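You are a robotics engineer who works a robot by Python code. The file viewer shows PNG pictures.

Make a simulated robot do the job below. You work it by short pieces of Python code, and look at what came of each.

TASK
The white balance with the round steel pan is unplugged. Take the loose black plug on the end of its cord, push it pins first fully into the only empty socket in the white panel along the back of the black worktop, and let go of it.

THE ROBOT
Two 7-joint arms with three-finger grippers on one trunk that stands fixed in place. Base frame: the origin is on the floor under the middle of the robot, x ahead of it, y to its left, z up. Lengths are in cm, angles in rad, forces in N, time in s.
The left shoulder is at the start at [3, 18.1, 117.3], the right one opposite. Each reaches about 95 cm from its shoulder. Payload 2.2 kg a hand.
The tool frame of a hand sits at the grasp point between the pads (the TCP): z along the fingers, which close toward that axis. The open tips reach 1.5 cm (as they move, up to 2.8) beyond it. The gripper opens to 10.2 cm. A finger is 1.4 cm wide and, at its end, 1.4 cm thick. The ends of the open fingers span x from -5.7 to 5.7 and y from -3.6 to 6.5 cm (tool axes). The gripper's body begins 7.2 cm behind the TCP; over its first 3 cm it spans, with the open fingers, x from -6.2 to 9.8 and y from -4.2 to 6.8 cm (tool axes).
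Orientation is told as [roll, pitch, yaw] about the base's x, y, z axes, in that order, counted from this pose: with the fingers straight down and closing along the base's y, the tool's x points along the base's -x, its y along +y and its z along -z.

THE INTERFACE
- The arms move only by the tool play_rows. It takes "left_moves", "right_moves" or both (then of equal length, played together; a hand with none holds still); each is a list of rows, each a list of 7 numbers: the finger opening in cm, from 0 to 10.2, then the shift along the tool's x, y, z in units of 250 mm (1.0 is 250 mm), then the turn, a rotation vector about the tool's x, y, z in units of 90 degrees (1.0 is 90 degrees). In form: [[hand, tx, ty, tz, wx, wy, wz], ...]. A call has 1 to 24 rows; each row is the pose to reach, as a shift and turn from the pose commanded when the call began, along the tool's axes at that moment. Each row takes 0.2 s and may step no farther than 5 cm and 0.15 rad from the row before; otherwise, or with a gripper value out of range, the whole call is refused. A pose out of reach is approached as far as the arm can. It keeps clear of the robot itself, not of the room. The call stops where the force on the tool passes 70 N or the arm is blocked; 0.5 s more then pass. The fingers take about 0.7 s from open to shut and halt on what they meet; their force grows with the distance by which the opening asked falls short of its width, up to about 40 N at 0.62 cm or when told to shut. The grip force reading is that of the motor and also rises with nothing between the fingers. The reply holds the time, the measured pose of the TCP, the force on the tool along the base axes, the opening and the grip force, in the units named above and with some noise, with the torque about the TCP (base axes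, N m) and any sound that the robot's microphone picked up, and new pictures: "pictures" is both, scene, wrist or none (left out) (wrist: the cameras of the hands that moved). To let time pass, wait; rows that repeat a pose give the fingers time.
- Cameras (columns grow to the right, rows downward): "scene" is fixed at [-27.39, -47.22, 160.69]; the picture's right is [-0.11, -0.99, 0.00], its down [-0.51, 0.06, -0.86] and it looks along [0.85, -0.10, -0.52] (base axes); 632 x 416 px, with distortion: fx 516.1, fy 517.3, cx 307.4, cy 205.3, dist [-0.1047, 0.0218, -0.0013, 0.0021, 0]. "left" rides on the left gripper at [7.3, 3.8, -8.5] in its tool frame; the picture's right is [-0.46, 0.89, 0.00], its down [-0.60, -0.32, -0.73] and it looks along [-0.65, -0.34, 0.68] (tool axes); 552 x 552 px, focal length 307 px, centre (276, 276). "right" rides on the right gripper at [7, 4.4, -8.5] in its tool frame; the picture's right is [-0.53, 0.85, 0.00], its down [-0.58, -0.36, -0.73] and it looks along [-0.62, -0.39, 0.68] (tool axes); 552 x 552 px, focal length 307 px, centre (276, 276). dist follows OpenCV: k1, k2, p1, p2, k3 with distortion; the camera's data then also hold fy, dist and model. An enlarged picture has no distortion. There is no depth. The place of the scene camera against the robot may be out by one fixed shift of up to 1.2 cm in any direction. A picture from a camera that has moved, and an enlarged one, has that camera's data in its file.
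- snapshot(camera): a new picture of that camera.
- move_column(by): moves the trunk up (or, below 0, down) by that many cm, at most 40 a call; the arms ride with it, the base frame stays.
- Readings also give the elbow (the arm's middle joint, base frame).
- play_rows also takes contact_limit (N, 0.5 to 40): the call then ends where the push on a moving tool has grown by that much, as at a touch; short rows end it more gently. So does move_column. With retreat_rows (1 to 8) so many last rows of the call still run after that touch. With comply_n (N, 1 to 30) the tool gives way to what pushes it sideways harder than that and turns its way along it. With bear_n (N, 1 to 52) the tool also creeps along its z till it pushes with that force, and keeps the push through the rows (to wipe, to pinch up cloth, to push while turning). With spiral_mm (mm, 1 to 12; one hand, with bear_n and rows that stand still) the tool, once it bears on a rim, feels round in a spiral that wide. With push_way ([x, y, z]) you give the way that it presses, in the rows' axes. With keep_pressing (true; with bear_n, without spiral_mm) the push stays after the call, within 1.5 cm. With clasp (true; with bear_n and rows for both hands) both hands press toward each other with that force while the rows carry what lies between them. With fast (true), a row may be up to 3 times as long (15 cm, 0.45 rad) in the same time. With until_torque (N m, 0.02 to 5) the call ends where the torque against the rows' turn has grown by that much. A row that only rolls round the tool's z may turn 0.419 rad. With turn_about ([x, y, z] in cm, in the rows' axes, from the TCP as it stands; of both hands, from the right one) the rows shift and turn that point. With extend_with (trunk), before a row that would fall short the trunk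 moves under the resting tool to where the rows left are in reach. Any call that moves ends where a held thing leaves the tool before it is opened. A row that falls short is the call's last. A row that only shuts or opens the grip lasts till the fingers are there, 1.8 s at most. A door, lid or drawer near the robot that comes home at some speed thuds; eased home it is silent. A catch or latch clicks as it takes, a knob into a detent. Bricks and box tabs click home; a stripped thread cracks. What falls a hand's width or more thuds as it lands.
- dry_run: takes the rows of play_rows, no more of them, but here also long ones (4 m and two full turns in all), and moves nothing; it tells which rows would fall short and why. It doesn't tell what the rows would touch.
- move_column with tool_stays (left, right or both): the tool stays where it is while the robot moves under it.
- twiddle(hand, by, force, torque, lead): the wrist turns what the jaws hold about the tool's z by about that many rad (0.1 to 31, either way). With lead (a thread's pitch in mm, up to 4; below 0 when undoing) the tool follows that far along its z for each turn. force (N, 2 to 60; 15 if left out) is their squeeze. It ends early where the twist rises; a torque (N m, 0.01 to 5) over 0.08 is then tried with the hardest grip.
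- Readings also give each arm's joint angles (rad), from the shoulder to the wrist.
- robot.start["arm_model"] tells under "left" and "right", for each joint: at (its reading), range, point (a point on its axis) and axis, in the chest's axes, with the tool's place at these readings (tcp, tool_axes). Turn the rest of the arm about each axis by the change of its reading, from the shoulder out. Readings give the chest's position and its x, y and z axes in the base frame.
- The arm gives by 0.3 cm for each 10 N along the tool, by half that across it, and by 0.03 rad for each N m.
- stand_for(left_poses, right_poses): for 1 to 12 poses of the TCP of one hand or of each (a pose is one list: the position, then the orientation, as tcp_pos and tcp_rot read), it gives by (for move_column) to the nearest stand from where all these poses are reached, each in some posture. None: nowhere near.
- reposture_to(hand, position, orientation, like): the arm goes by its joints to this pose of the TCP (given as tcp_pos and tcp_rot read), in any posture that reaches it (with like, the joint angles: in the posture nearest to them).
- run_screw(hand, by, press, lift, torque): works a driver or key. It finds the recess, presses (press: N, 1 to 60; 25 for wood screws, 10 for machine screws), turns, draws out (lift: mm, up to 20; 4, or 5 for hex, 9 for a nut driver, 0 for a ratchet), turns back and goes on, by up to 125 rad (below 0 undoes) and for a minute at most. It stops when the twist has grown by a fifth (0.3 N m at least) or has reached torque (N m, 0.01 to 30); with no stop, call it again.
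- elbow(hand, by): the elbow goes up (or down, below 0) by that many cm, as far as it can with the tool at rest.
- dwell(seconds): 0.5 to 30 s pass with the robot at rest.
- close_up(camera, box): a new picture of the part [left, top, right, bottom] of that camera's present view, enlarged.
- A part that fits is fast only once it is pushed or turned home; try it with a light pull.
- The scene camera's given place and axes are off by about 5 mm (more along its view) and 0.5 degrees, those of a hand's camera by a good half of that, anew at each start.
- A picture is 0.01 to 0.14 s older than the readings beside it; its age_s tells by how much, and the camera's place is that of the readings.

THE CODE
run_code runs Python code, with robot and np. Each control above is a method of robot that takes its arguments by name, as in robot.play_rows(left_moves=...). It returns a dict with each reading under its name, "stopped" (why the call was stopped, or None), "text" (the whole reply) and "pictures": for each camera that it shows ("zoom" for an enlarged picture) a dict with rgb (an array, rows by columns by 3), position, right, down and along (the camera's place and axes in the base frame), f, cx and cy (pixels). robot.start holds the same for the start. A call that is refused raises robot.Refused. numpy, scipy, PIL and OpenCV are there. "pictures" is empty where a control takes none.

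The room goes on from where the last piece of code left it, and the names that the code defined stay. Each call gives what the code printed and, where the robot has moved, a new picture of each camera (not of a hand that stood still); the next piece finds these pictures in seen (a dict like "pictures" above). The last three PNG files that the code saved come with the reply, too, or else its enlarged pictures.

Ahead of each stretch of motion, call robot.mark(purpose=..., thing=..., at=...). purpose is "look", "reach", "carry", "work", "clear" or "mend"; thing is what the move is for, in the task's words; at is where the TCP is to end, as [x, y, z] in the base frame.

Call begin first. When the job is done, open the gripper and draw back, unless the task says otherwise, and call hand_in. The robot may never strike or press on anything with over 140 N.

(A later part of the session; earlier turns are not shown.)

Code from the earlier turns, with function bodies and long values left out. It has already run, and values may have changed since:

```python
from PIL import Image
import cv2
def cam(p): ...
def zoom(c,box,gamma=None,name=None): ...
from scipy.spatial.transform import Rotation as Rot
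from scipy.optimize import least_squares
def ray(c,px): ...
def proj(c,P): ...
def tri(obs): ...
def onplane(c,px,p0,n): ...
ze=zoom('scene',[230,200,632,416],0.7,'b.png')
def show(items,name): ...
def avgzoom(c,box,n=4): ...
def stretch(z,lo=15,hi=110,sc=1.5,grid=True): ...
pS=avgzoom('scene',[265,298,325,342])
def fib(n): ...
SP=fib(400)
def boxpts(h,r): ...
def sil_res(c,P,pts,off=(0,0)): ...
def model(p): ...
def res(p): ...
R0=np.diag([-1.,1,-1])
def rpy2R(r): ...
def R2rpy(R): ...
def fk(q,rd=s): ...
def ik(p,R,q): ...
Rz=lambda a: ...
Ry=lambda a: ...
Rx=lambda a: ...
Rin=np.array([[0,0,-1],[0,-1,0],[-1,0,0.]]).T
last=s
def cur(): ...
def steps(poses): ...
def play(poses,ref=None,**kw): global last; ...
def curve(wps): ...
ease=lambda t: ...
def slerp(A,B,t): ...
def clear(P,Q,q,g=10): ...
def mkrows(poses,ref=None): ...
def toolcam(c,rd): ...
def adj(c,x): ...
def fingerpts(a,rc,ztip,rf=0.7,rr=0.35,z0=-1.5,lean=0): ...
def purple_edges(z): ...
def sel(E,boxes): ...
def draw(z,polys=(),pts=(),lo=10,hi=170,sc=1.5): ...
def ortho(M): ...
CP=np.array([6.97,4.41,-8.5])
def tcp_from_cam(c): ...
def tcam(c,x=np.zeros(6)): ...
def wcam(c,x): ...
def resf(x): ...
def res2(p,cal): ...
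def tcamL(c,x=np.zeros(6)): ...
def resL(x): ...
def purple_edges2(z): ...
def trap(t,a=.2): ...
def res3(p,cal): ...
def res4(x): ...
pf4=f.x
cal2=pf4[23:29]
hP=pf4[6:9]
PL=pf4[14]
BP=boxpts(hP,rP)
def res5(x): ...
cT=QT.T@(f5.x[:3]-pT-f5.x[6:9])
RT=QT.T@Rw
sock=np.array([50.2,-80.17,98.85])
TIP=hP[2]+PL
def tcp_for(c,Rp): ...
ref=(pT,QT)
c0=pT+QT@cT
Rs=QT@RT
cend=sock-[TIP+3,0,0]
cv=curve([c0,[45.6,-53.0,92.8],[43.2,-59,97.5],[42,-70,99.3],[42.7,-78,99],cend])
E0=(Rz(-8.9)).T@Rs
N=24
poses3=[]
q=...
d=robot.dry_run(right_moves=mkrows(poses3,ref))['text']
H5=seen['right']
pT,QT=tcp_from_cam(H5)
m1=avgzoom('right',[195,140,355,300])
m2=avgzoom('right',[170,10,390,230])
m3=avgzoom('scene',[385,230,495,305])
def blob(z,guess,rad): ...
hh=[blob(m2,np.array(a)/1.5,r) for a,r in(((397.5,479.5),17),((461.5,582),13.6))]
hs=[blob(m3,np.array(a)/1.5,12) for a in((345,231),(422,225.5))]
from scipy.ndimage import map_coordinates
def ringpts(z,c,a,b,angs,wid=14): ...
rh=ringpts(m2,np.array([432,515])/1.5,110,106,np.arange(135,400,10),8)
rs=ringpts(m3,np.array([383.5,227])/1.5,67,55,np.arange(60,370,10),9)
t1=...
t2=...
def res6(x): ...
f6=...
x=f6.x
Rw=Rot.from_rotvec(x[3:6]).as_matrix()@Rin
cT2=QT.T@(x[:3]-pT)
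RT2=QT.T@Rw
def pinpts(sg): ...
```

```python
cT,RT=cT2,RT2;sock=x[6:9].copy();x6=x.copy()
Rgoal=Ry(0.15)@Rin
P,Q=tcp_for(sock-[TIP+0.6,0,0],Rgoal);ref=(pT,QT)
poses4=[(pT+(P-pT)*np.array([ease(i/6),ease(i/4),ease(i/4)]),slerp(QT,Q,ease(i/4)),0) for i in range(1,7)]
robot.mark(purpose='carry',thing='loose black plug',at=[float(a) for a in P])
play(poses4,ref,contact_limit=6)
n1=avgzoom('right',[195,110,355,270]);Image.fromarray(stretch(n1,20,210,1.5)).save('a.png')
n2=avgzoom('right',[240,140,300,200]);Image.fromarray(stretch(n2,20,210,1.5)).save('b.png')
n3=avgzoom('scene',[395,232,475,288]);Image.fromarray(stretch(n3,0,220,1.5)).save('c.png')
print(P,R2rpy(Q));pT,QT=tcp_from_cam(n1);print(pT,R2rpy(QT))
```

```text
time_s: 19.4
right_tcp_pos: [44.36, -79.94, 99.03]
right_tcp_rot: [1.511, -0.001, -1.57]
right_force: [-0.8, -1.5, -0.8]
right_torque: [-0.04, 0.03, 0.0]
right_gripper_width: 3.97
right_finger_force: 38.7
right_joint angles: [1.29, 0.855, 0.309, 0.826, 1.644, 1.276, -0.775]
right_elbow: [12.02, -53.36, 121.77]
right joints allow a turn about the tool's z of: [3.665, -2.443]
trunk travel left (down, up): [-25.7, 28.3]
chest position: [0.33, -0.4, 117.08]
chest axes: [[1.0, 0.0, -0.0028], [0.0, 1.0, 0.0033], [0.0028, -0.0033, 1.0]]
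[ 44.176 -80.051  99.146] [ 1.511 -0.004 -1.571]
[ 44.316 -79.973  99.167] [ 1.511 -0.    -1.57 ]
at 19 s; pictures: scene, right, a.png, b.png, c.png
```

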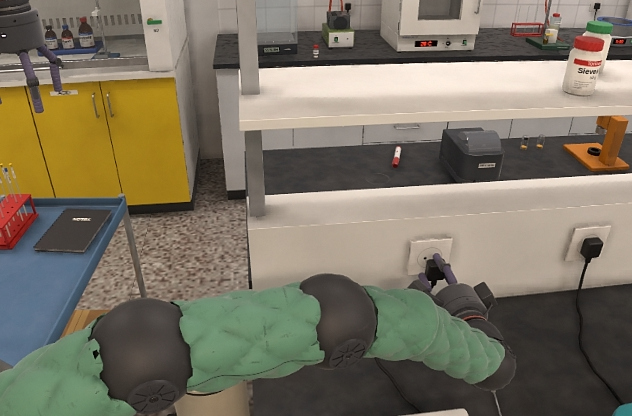

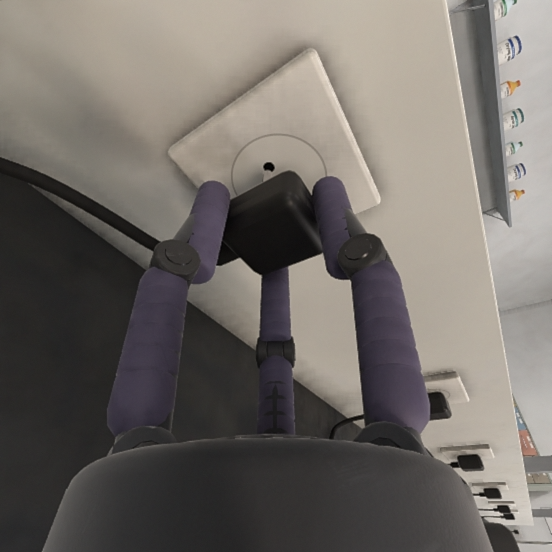

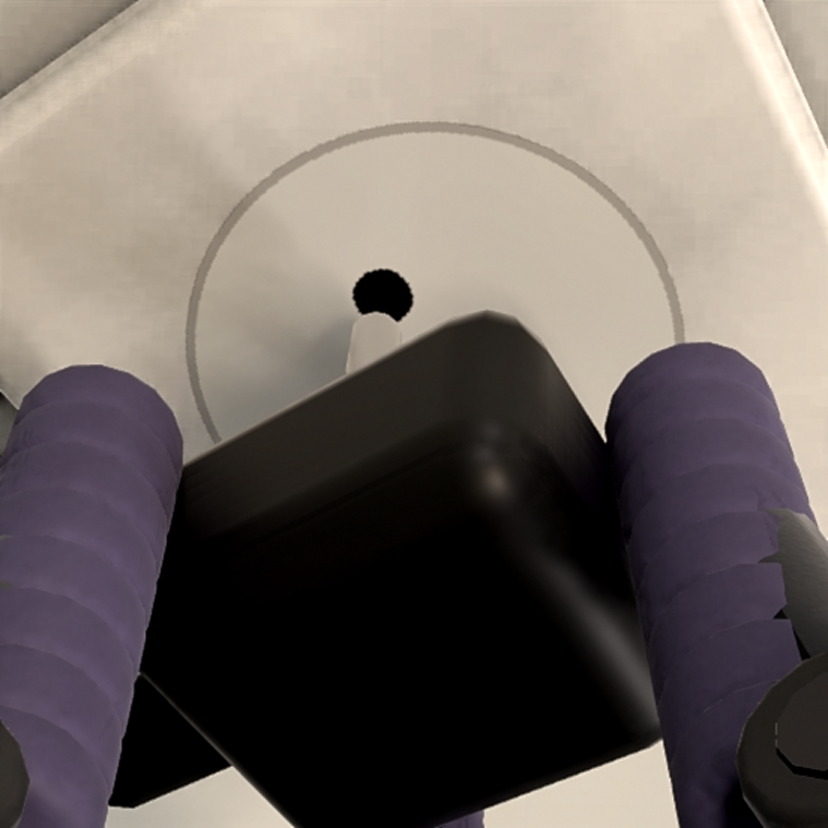

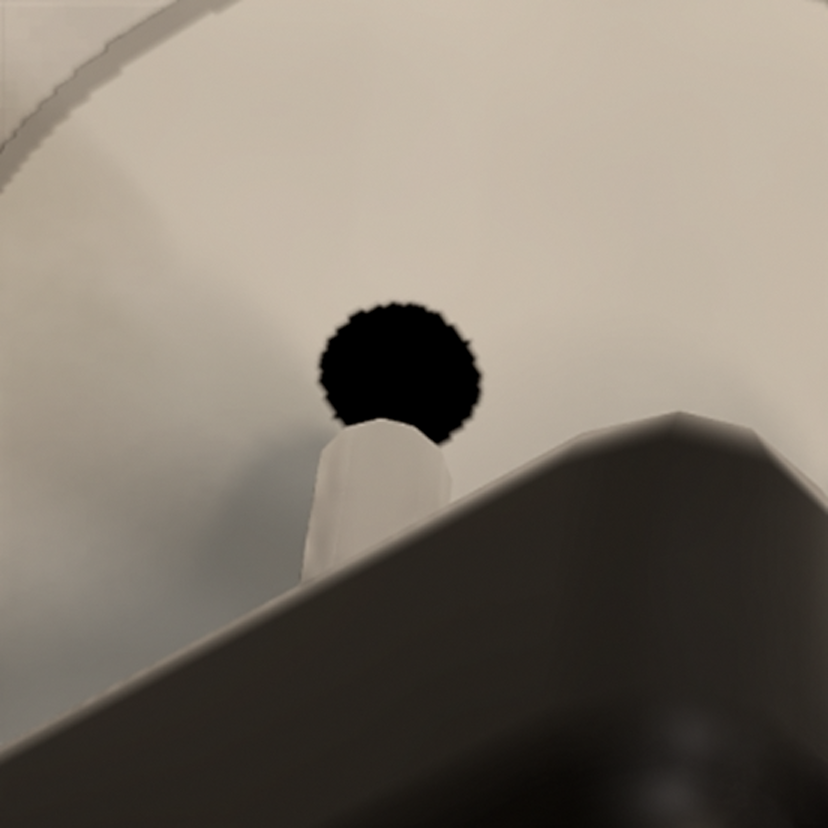

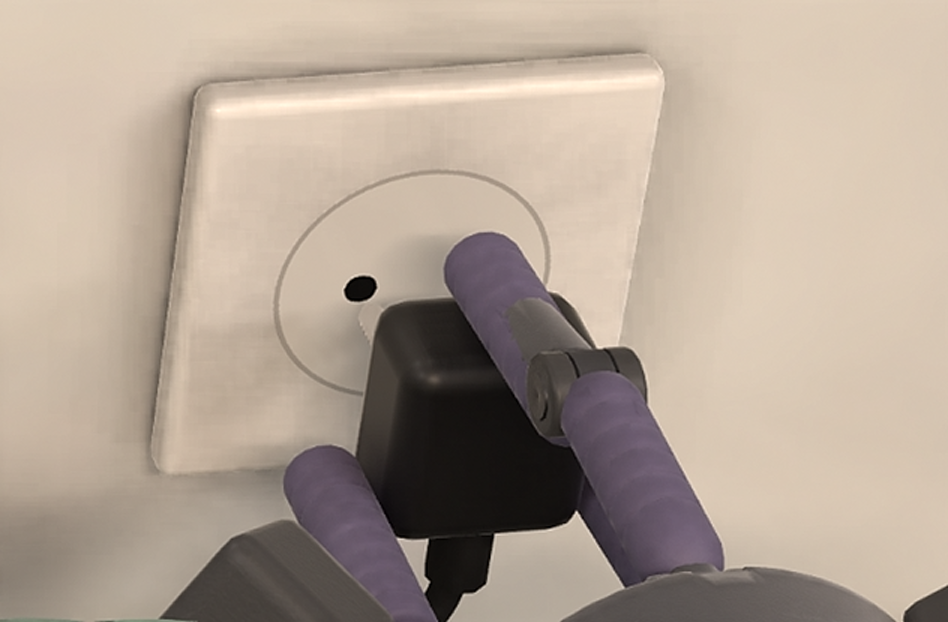

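```python
c2=wcam(n2,cal2)
hole=onplane(c2,np.array([400.5,378])/1.5,sock,[1,0,0]);pin=pT+QT@(cT+RT@[0,-.95,-TIP])
print('hole',hole,'model pin',pin,proj(c2,pin)*1.5,hole-pin)
oS=blob(n3,np.array([360.5,288])/1.5,13)-proj(n3,hole)[0];print(oS,(proj(n3,pin)+oS)*1.5)
pt=tri([(c2,np.array([384.5,478])/1.5),(n3,np.array([371,312])/1.5-oS)]);print(pt,hole-pt[0])
rr=ringpts(n1,np.array([436,340])/1.5,163,142,np.arange(160,355,8),9);PP=np.array([onplane(wcam(n1,cal2),a,sock,[1,0,0]) for a in rr])
fr=least_squares(lambda v:np.hypot(PP[:,1]-v[0],PP[:,2]-v[1])-v[2],[-80,99,2.5],loss='soft_l1',f_scale=.02);print(fr.x,x6[14])
Image.fromarray(draw(n3,[proj(n3,(P@RT.T+cT)@QT.T+pT)+oS for P in(BP,pinpts(-1))],[],0,230)).save('b.png')
```

```text
hole [ 50.174 -79.033  99.186] model pin [ 49.713 -79.051  99.127] [[380.961 457.56 ]] [0.461 0.017 0.06 ]
[ 13.298 -14.424] [[369.04  307.391]]
(array([ 49.508, -79.023,  99.174]), array([0.005, 0.005])) [ 0.666 -0.01   0.013]
[-79.971  99.19    2.456] 2.471836923768664
at 19 s; pictures: b.png
```

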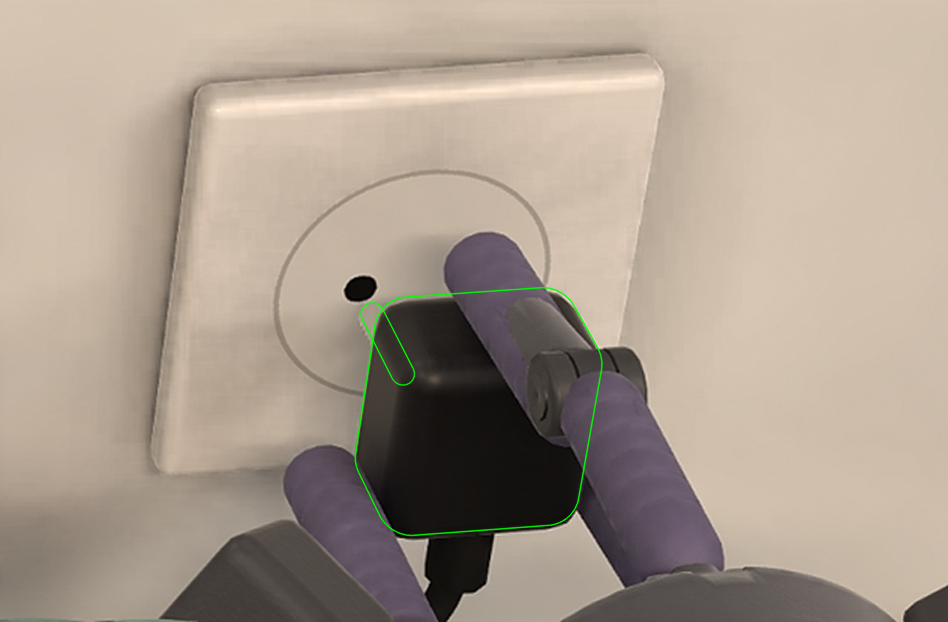

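```python
ref=(pT,QT);p_pre=pT.copy();Q_pre=QT.copy()
poses5=[(pT+[0.2*i,0.0,0.025],QT,0) for i in range(1,15)]
robot.mark(purpose='work',thing='black plug into the empty socket',at=[float(a) for a in pT+[2.45,0,0.025]])
play(poses5,ref,contact_limit=15)
def look():
    global n1,n3,pT,QT
    n1=avgzoom('right',[195,110,355,270]);Image.fromarray(stretch(n1,0,200,1.5)).save('a.png')
    n3=avgzoom('scene',[395,232,475,288]);Image.fromarray(stretch(n3,0,220,1.5)).save('c.png')
    pT,QT=tcp_from_cam(n1);print(pT,R2rpy(QT),pT-p_pre)
n1_pre,n3_pre=n1,n3
look()
```

```text
time_s: 23.1
right_tcp_pos: [46.38, -80.0, 98.92]
right_tcp_rot: [1.507, 0.001, -1.571]
right_force: [-3.8, -1.1, -2.1]
right_torque: [0.0, 0.1, 0.09]
right_gripper_width: 3.97
right_finger_force: 38.7
right_joint angles: [1.262, 0.885, 0.29, 0.792, 1.648, 1.244, -0.754]
right_elbow: [13.5, -53.41, 121.1]
right joints allow a turn about the tool's z of: [3.665, -2.443]
trunk travel left (down, up): [-25.7, 28.3]
chest position: [0.33, -0.44, 117.08]
chest axes: [[1.0, 0.0007, -0.0026], [-0.0006, 1.0, 0.0035], [0.0026, -0.0035, 1.0]]
stopped in row 14 (right hand): the force on the tool changed by as much as was asked; the commanded pose now lies on the row's line, as far along as the tool got
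[ 46.324 -80.118  99.192] [ 1.507 -0.002 -1.571] [ 2.008 -0.145  0.025]
at 23 s; pictures: scene, right, a.png, c.png
```

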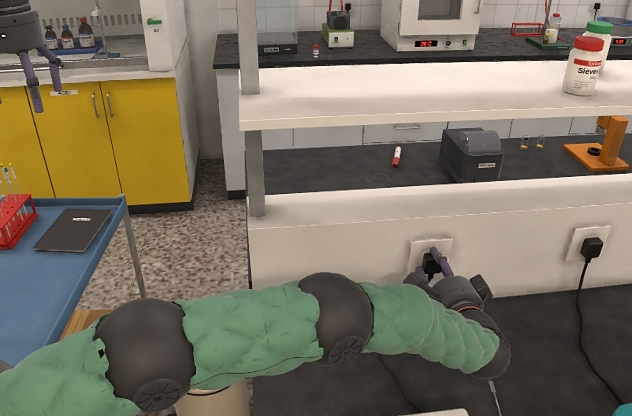

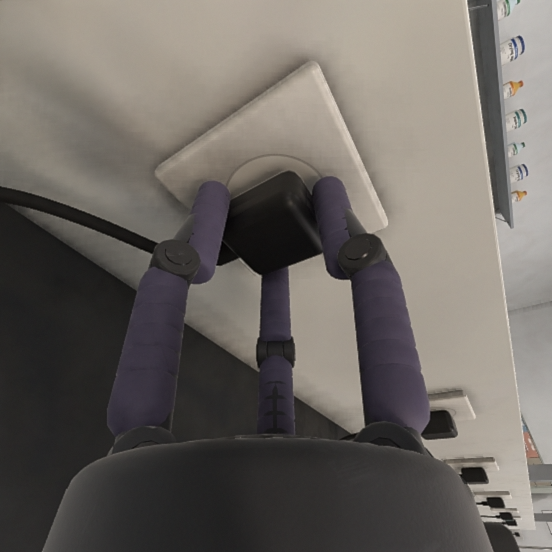

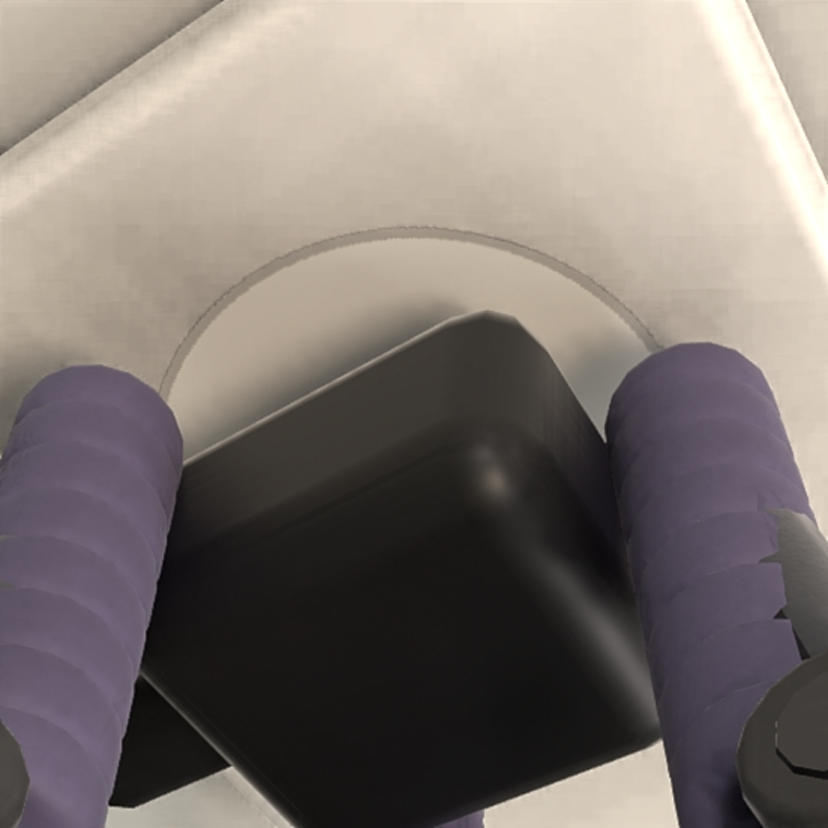

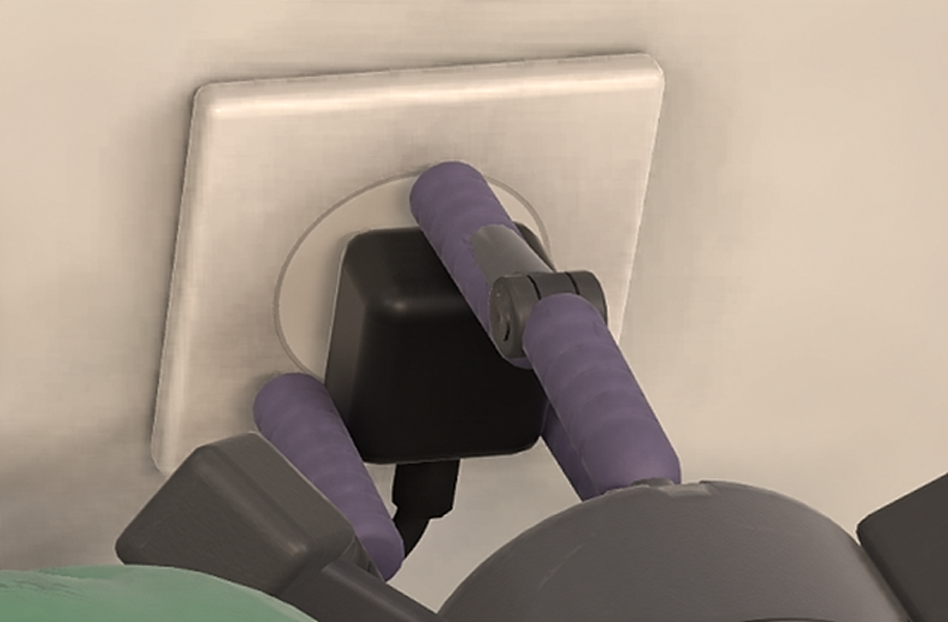

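```python
ref=(pT,QT);n1_mid,n3_mid=n1,n3
poses6=[(pT+[0.2*i,0,0],QT,0) for i in range(1,10)]
robot.mark(purpose='work',thing='black plug into the empty socket',at=[float(a) for a in pT+[0.5,0,0]])
play(poses6,ref,contact_limit=36)
look()
```

```text
time_s: 25.3
right_tcp_pos: [46.98, -79.94, 98.94]
right_tcp_rot: [1.501, -0.001, -1.57]
right_force: [-26.2, 1.8, -0.8]
right_torque: [-0.08, 0.27, 0.18]
right_gripper_width: 3.97
right_finger_force: 39.1
right_joint angles: [1.248, 0.901, 0.279, 0.777, 1.642, 1.227, -0.74]
right_elbow: [13.39, -53.12, 121.03]
right joints allow a turn about the tool's z of: [3.665, -2.443]
trunk travel left (down, up): [-25.7, 28.3]
chest position: [0.04, -0.4, 117.15]
chest axes: [[1.0, -0.0005, 0.0002], [0.0005, 1.0, 0.003], [-0.0002, -0.003, 1.0]]
heard: snap
[ 46.886 -79.961  99.087] [ 1.502  0.    -1.571] [ 2.57   0.011 -0.081]
at 25 s; pictures: scene, right, left, a.png, c.png
```

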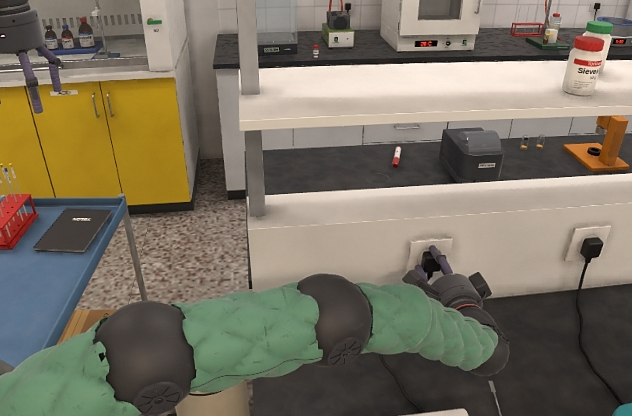

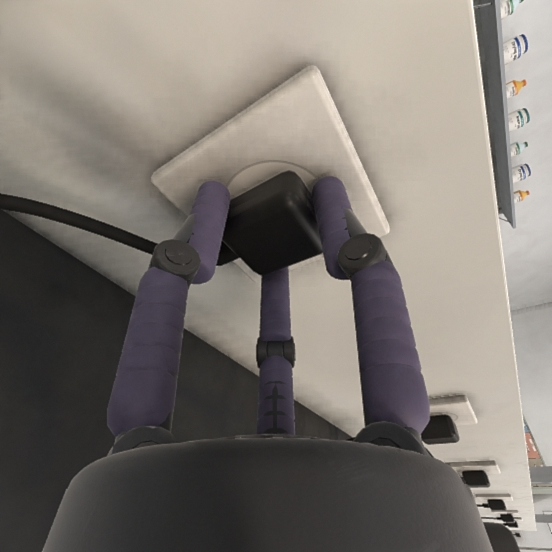

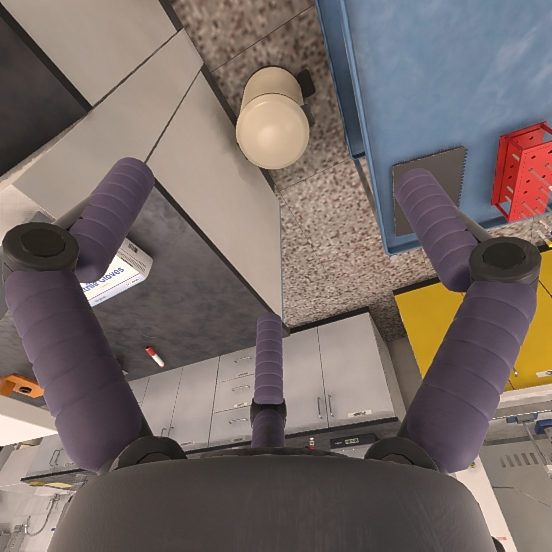

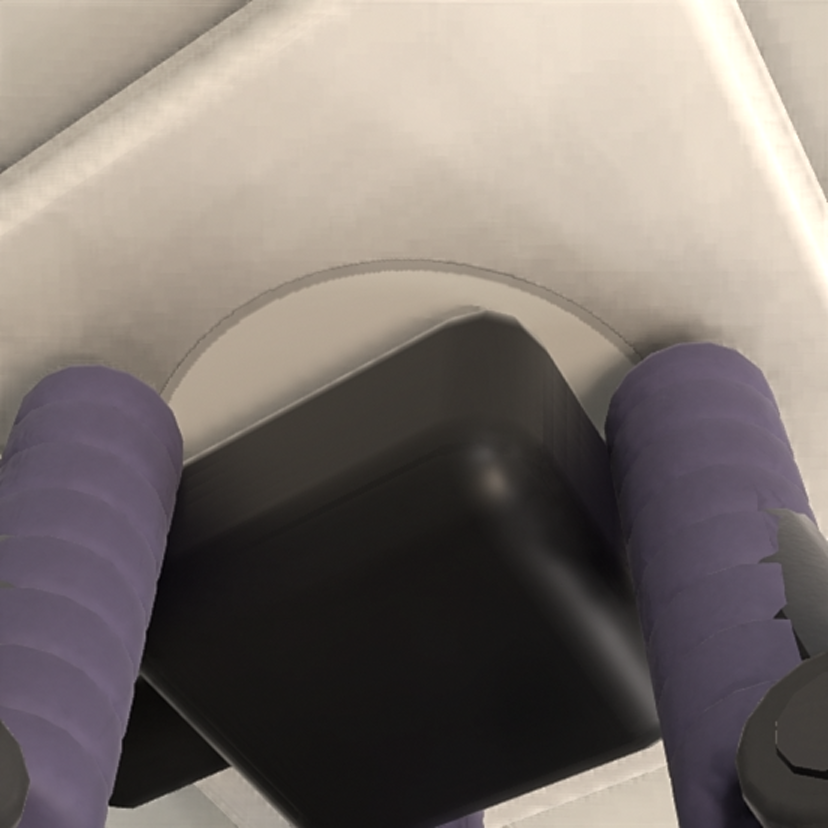

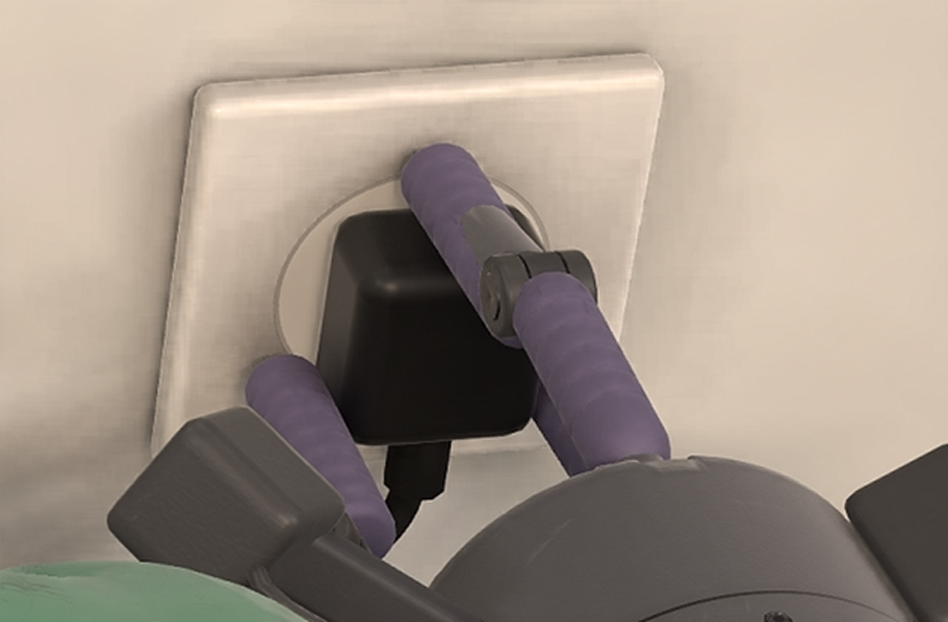

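```python
ref=(pT,QT);n1_in,n3_in=n1,n3;p_in=pT.copy()
poses7=[(pT+[-d,0,0],QT,0) for d in(.4,.8,1.15,1.4,1.55,1.55,1.55)]
robot.mark(purpose='work',thing='black plug in the socket, light pull to check',at=[float(a) for a in pT])
play(poses7,ref)
look()
def shift(a,b,box):
    l,t,r,bt=box;A=a['rgb'].mean(2).astype(np.float32);B=b['rgb'].mean(2).astype(np.float32)
    m=cv2.matchTemplate(B[t-25:bt+25,l-25:r+25],A[t:bt,l:r],cv2.TM_CCOEFF_NORMED);m=cv2.resize(m,None,fx=8,fy=8,interpolation=cv2.INTER_CUBIC)
    j=np.unravel_index(m.argmax(),m.shape);return (j[1]+.5)/8-.5-25,(j[0]+.5)/8-.5-25,m.max()
print('plug shift px',shift(n3_in,n3,(212,132,262,200)),'(5.6 mm gave',shift(n3_in,n3_mid,(212,132,262,200)),')')
```

```text
time_s: 26.8
right_tcp_pos: [46.98, -79.94, 98.94]
right_tcp_rot: [1.501, -0.001, -1.57]
right_force: [3.4, -2.7, -3.0]
right_mean force: [2.12, -2.52, -2.1]
right_torque: [-0.03, 0.29, -0.02]
right_gripper_width: 3.97
right_finger_force: 38.4
right_joint angles: [1.255, 0.887, 0.288, 0.789, 1.646, 1.234, -0.749]
right_elbow: [13.59, -53.11, 121.19]
right joints allow a turn about the tool's z of: [3.665, -2.443]
trunk travel left (down, up): [-25.7, 28.3]
chest position: [0.39, -0.51, 117.22]
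chest axes: [[1.0, 0.0003, -0.0033], [-0.0003, 1.0, 0.0037], [0.0033, -0.0037, 1.0]]
[ 46.881 -79.961  99.083] [ 1.502 -0.001 -1.572] [ 2.565  0.012 -0.084]
plug shift px (np.float64(-0.0625), np.float64(-0.0625), np.float32(0.9997678)) (5.6 mm gave (np.float64(5.5625), np.float64(12.1875), np.float32(0.9780116)) )
at 27 s; pictures: scene, a.png, c.png
```

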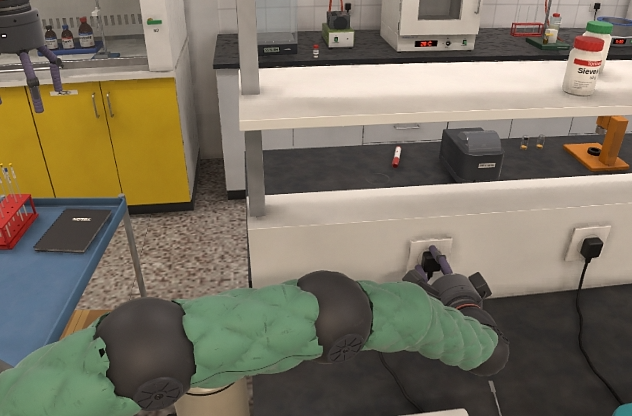

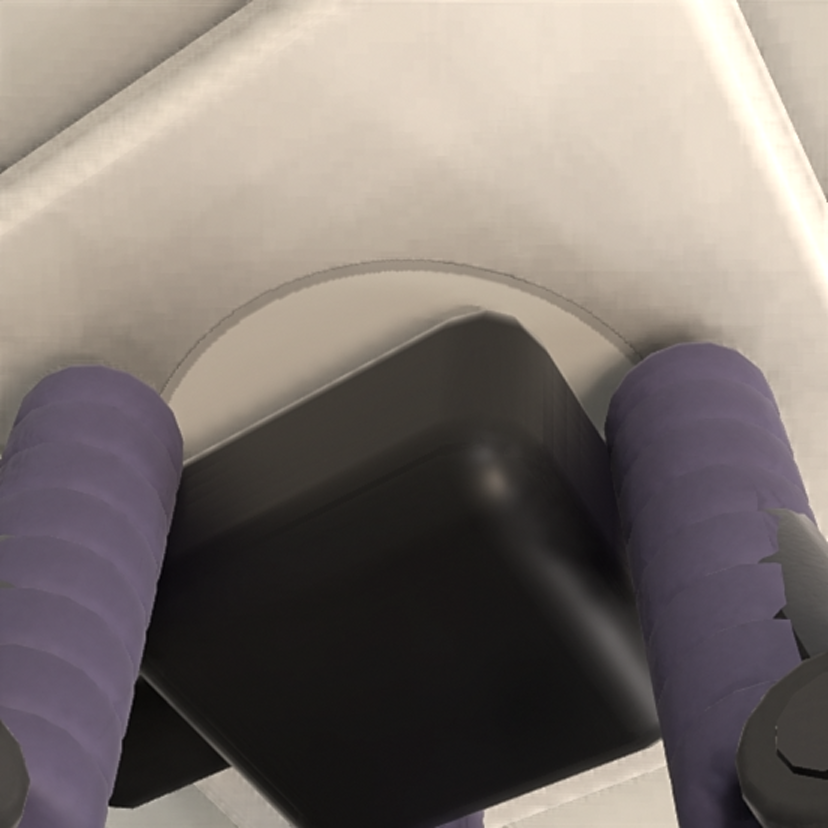

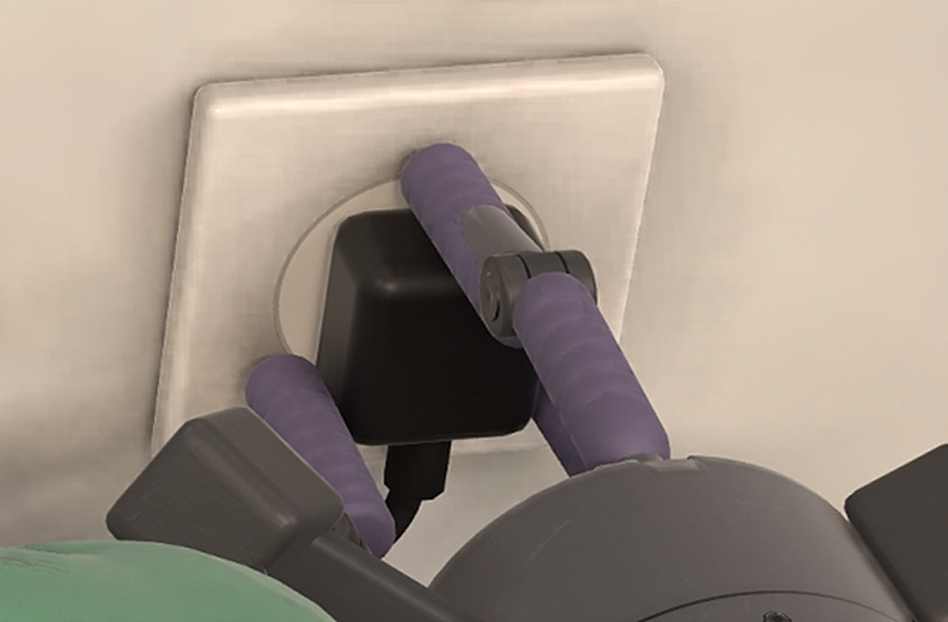

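```python
ref=(pT,QT);pend=pT+[-9,1.5,5]
cv=curve([pT,pT+[-3,0,0.15],pT+[-6.5,0.5,1.8],pend])
poses8=[(pT,QT,7.5)]+[(cv(ease(i/10)),Ry(16*ease((i-4)/6))@QT,7.5) for i in range(1,11)]
print(steps(poses8).max(0))
d=robot.dry_run(right_moves=mkrows(poses8,ref))['text'];print(d)
if d.startswith('every'):
    robot.mark(purpose='clear',thing='black plug in the socket',at=[float(a) for a in pend])
    play(poses8,ref)
e1=avgzoom('scene',[395,232,475,288]);Image.fromarray(stretch(e1,0,220,1.5)).save('a.png')
print('plug shift px',shift(n3_in,e1,(212,132,262,200)))
e2=zoom('scene',[230,200,632,416],0.7,'b.png')
Hn=robot.snapshot(camera='right')['pictures']['right'];u,v=proj(wcam(Hn,cal2),sock)[0];print(u,v)
u=int(np.clip(u,90,462));v=int(np.clip(v,90,462))
e3=avgzoom('right',[u-90,v-90,u+90,v+90]);Image.fromarray(stretch(e3,0,210,1.5)).save('c.png')
```

```text
[1.736 0.07 ]
every row is in reach
time_s: 30.6
right_tcp_pos: [37.66, -78.38, 103.99]
right_tcp_rot: [1.232, -0.001, -1.572]
right_force: [-0.5, -0.1, 0.2]
right_torque: [0.0, 0.01, 0.01]
right_gripper_width: 7.27
right_finger_force: 0.1
right_joint angles: [1.353, 0.518, 0.361, 1.086, 1.391, 1.148, -0.675]
right_elbow: [8.68, -51.03, 132.09]
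right joints allow a turn about the tool's z of: [3.665, -2.443]
trunk travel left (down, up): [-25.7, 28.3]
chest position: [0.33, -0.3, 117.09]
chest axes: [[1.0, 0.0, -0.0025], [0.0, 1.0, 0.003], [0.0025, -0.003, 1.0]]
plug shift px (np.float64(-2.9375), np.float64(-17.3125), np.float32(0.46354377))
279.7662245675529 148.29114759311756
at 31 s; pictures: scene, right, a.png, b.png, c.png
```

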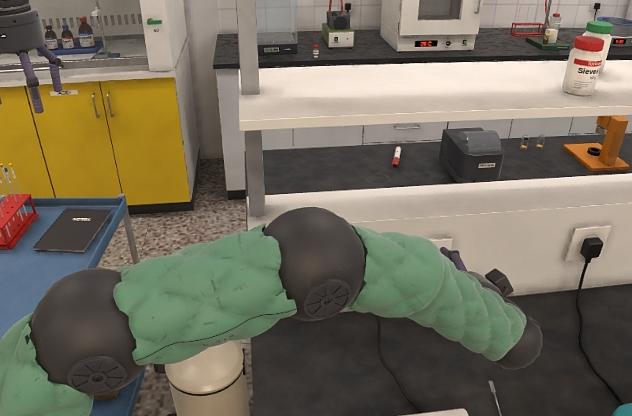

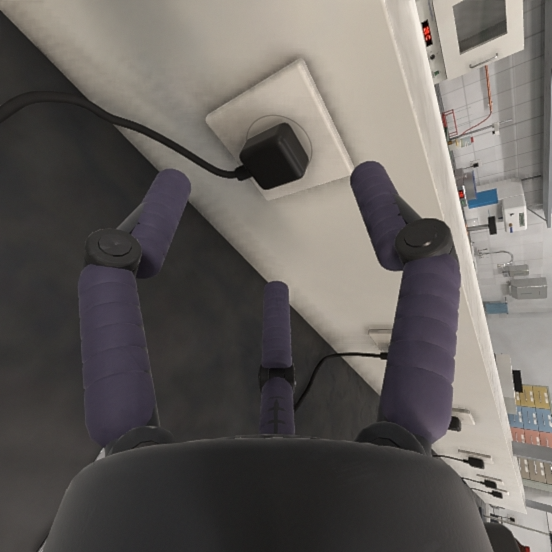

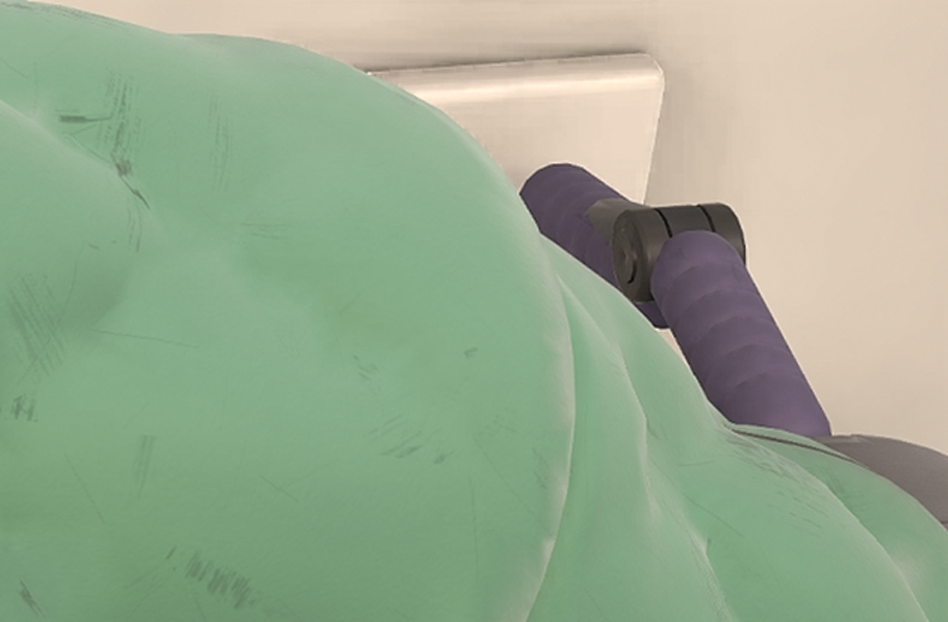

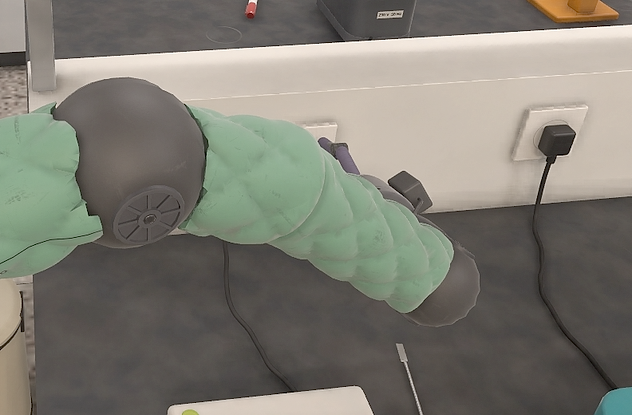

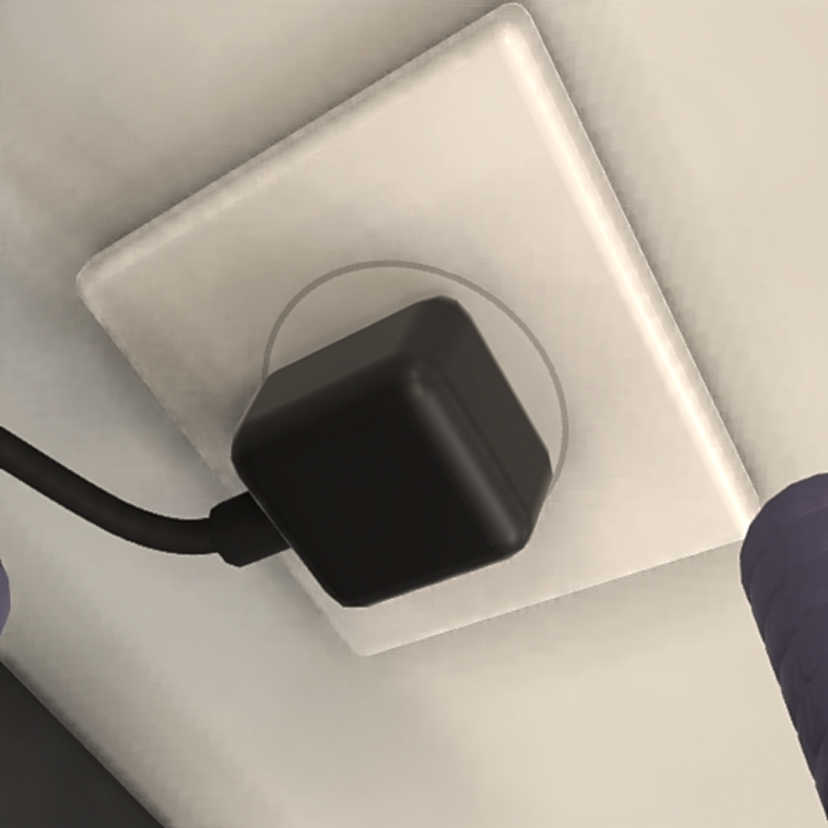

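```python
def depthfit(z,ring,sil):
    c=wcam(z,cal2)
    def r(v):
        sc=v[:3];P=BP@Rin.T+sc-[hP[2]+v[3],0,0]
        return np.r_[[(np.linalg.norm(onplane(c,a,sc,[1,0,0])-sc)-2.472)*45 for a in ring],sil_res(c,P,sil)]
    f=least_squares(r,np.r_[sock,0],loss='soft_l1');return f.x,np.sqrt(np.mean(f.fun**2))
print('released',depthfit(e3,np.array([(266,365),(274,322),(305,285),(385,263),(470,283),(527,331),(560,392),(564,435),(555,478)])/1.5,np.array([(438,296),(459,302),(473,323),(510,391),(546,455),(552,478),(535,528),(516,555),(440,580),(360,606),(336,602),(295,552),(245,488),(231,455),(240,420),(267,376),(340,339),(415,303)])/1.5))
sil=np.array([(185,465),(260,424),(345,379),(400,350),(450,323),(487,310),(518,320),(548,350),(578,396),(604,440),(655,744),(580,775),(490,809),(288,820),(230,765),(145,678)])/1.5
print('pressed',depthfit(n1_in,np.array([(168,392),(200,347),(260,300),(330,273),(400,265),(480,273),(560,301),(635,354)])/1.5,sil))
print('before the snap',depthfit(n1_mid,np.array([(165,390),(195,328),(255,274),(330,242),(410,232),(500,243),(585,280),(655,345)])/1.5,sil))
```

```text
released (array([ 50.272, -80.097,  98.988,   0.046]), np.float64(1.1719487948432934))
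pressed (array([ 50.394, -79.977,  99.038,   0.053]), np.float64(0.7209959273034717))
before the snap (array([ 50.368, -80.135,  99.156,   0.588]), np.float64(0.6998589692420818))
at 31 s; pictures: none, as the robot has not moved
```

Request:
hand_in()

```text
Handed in.
```

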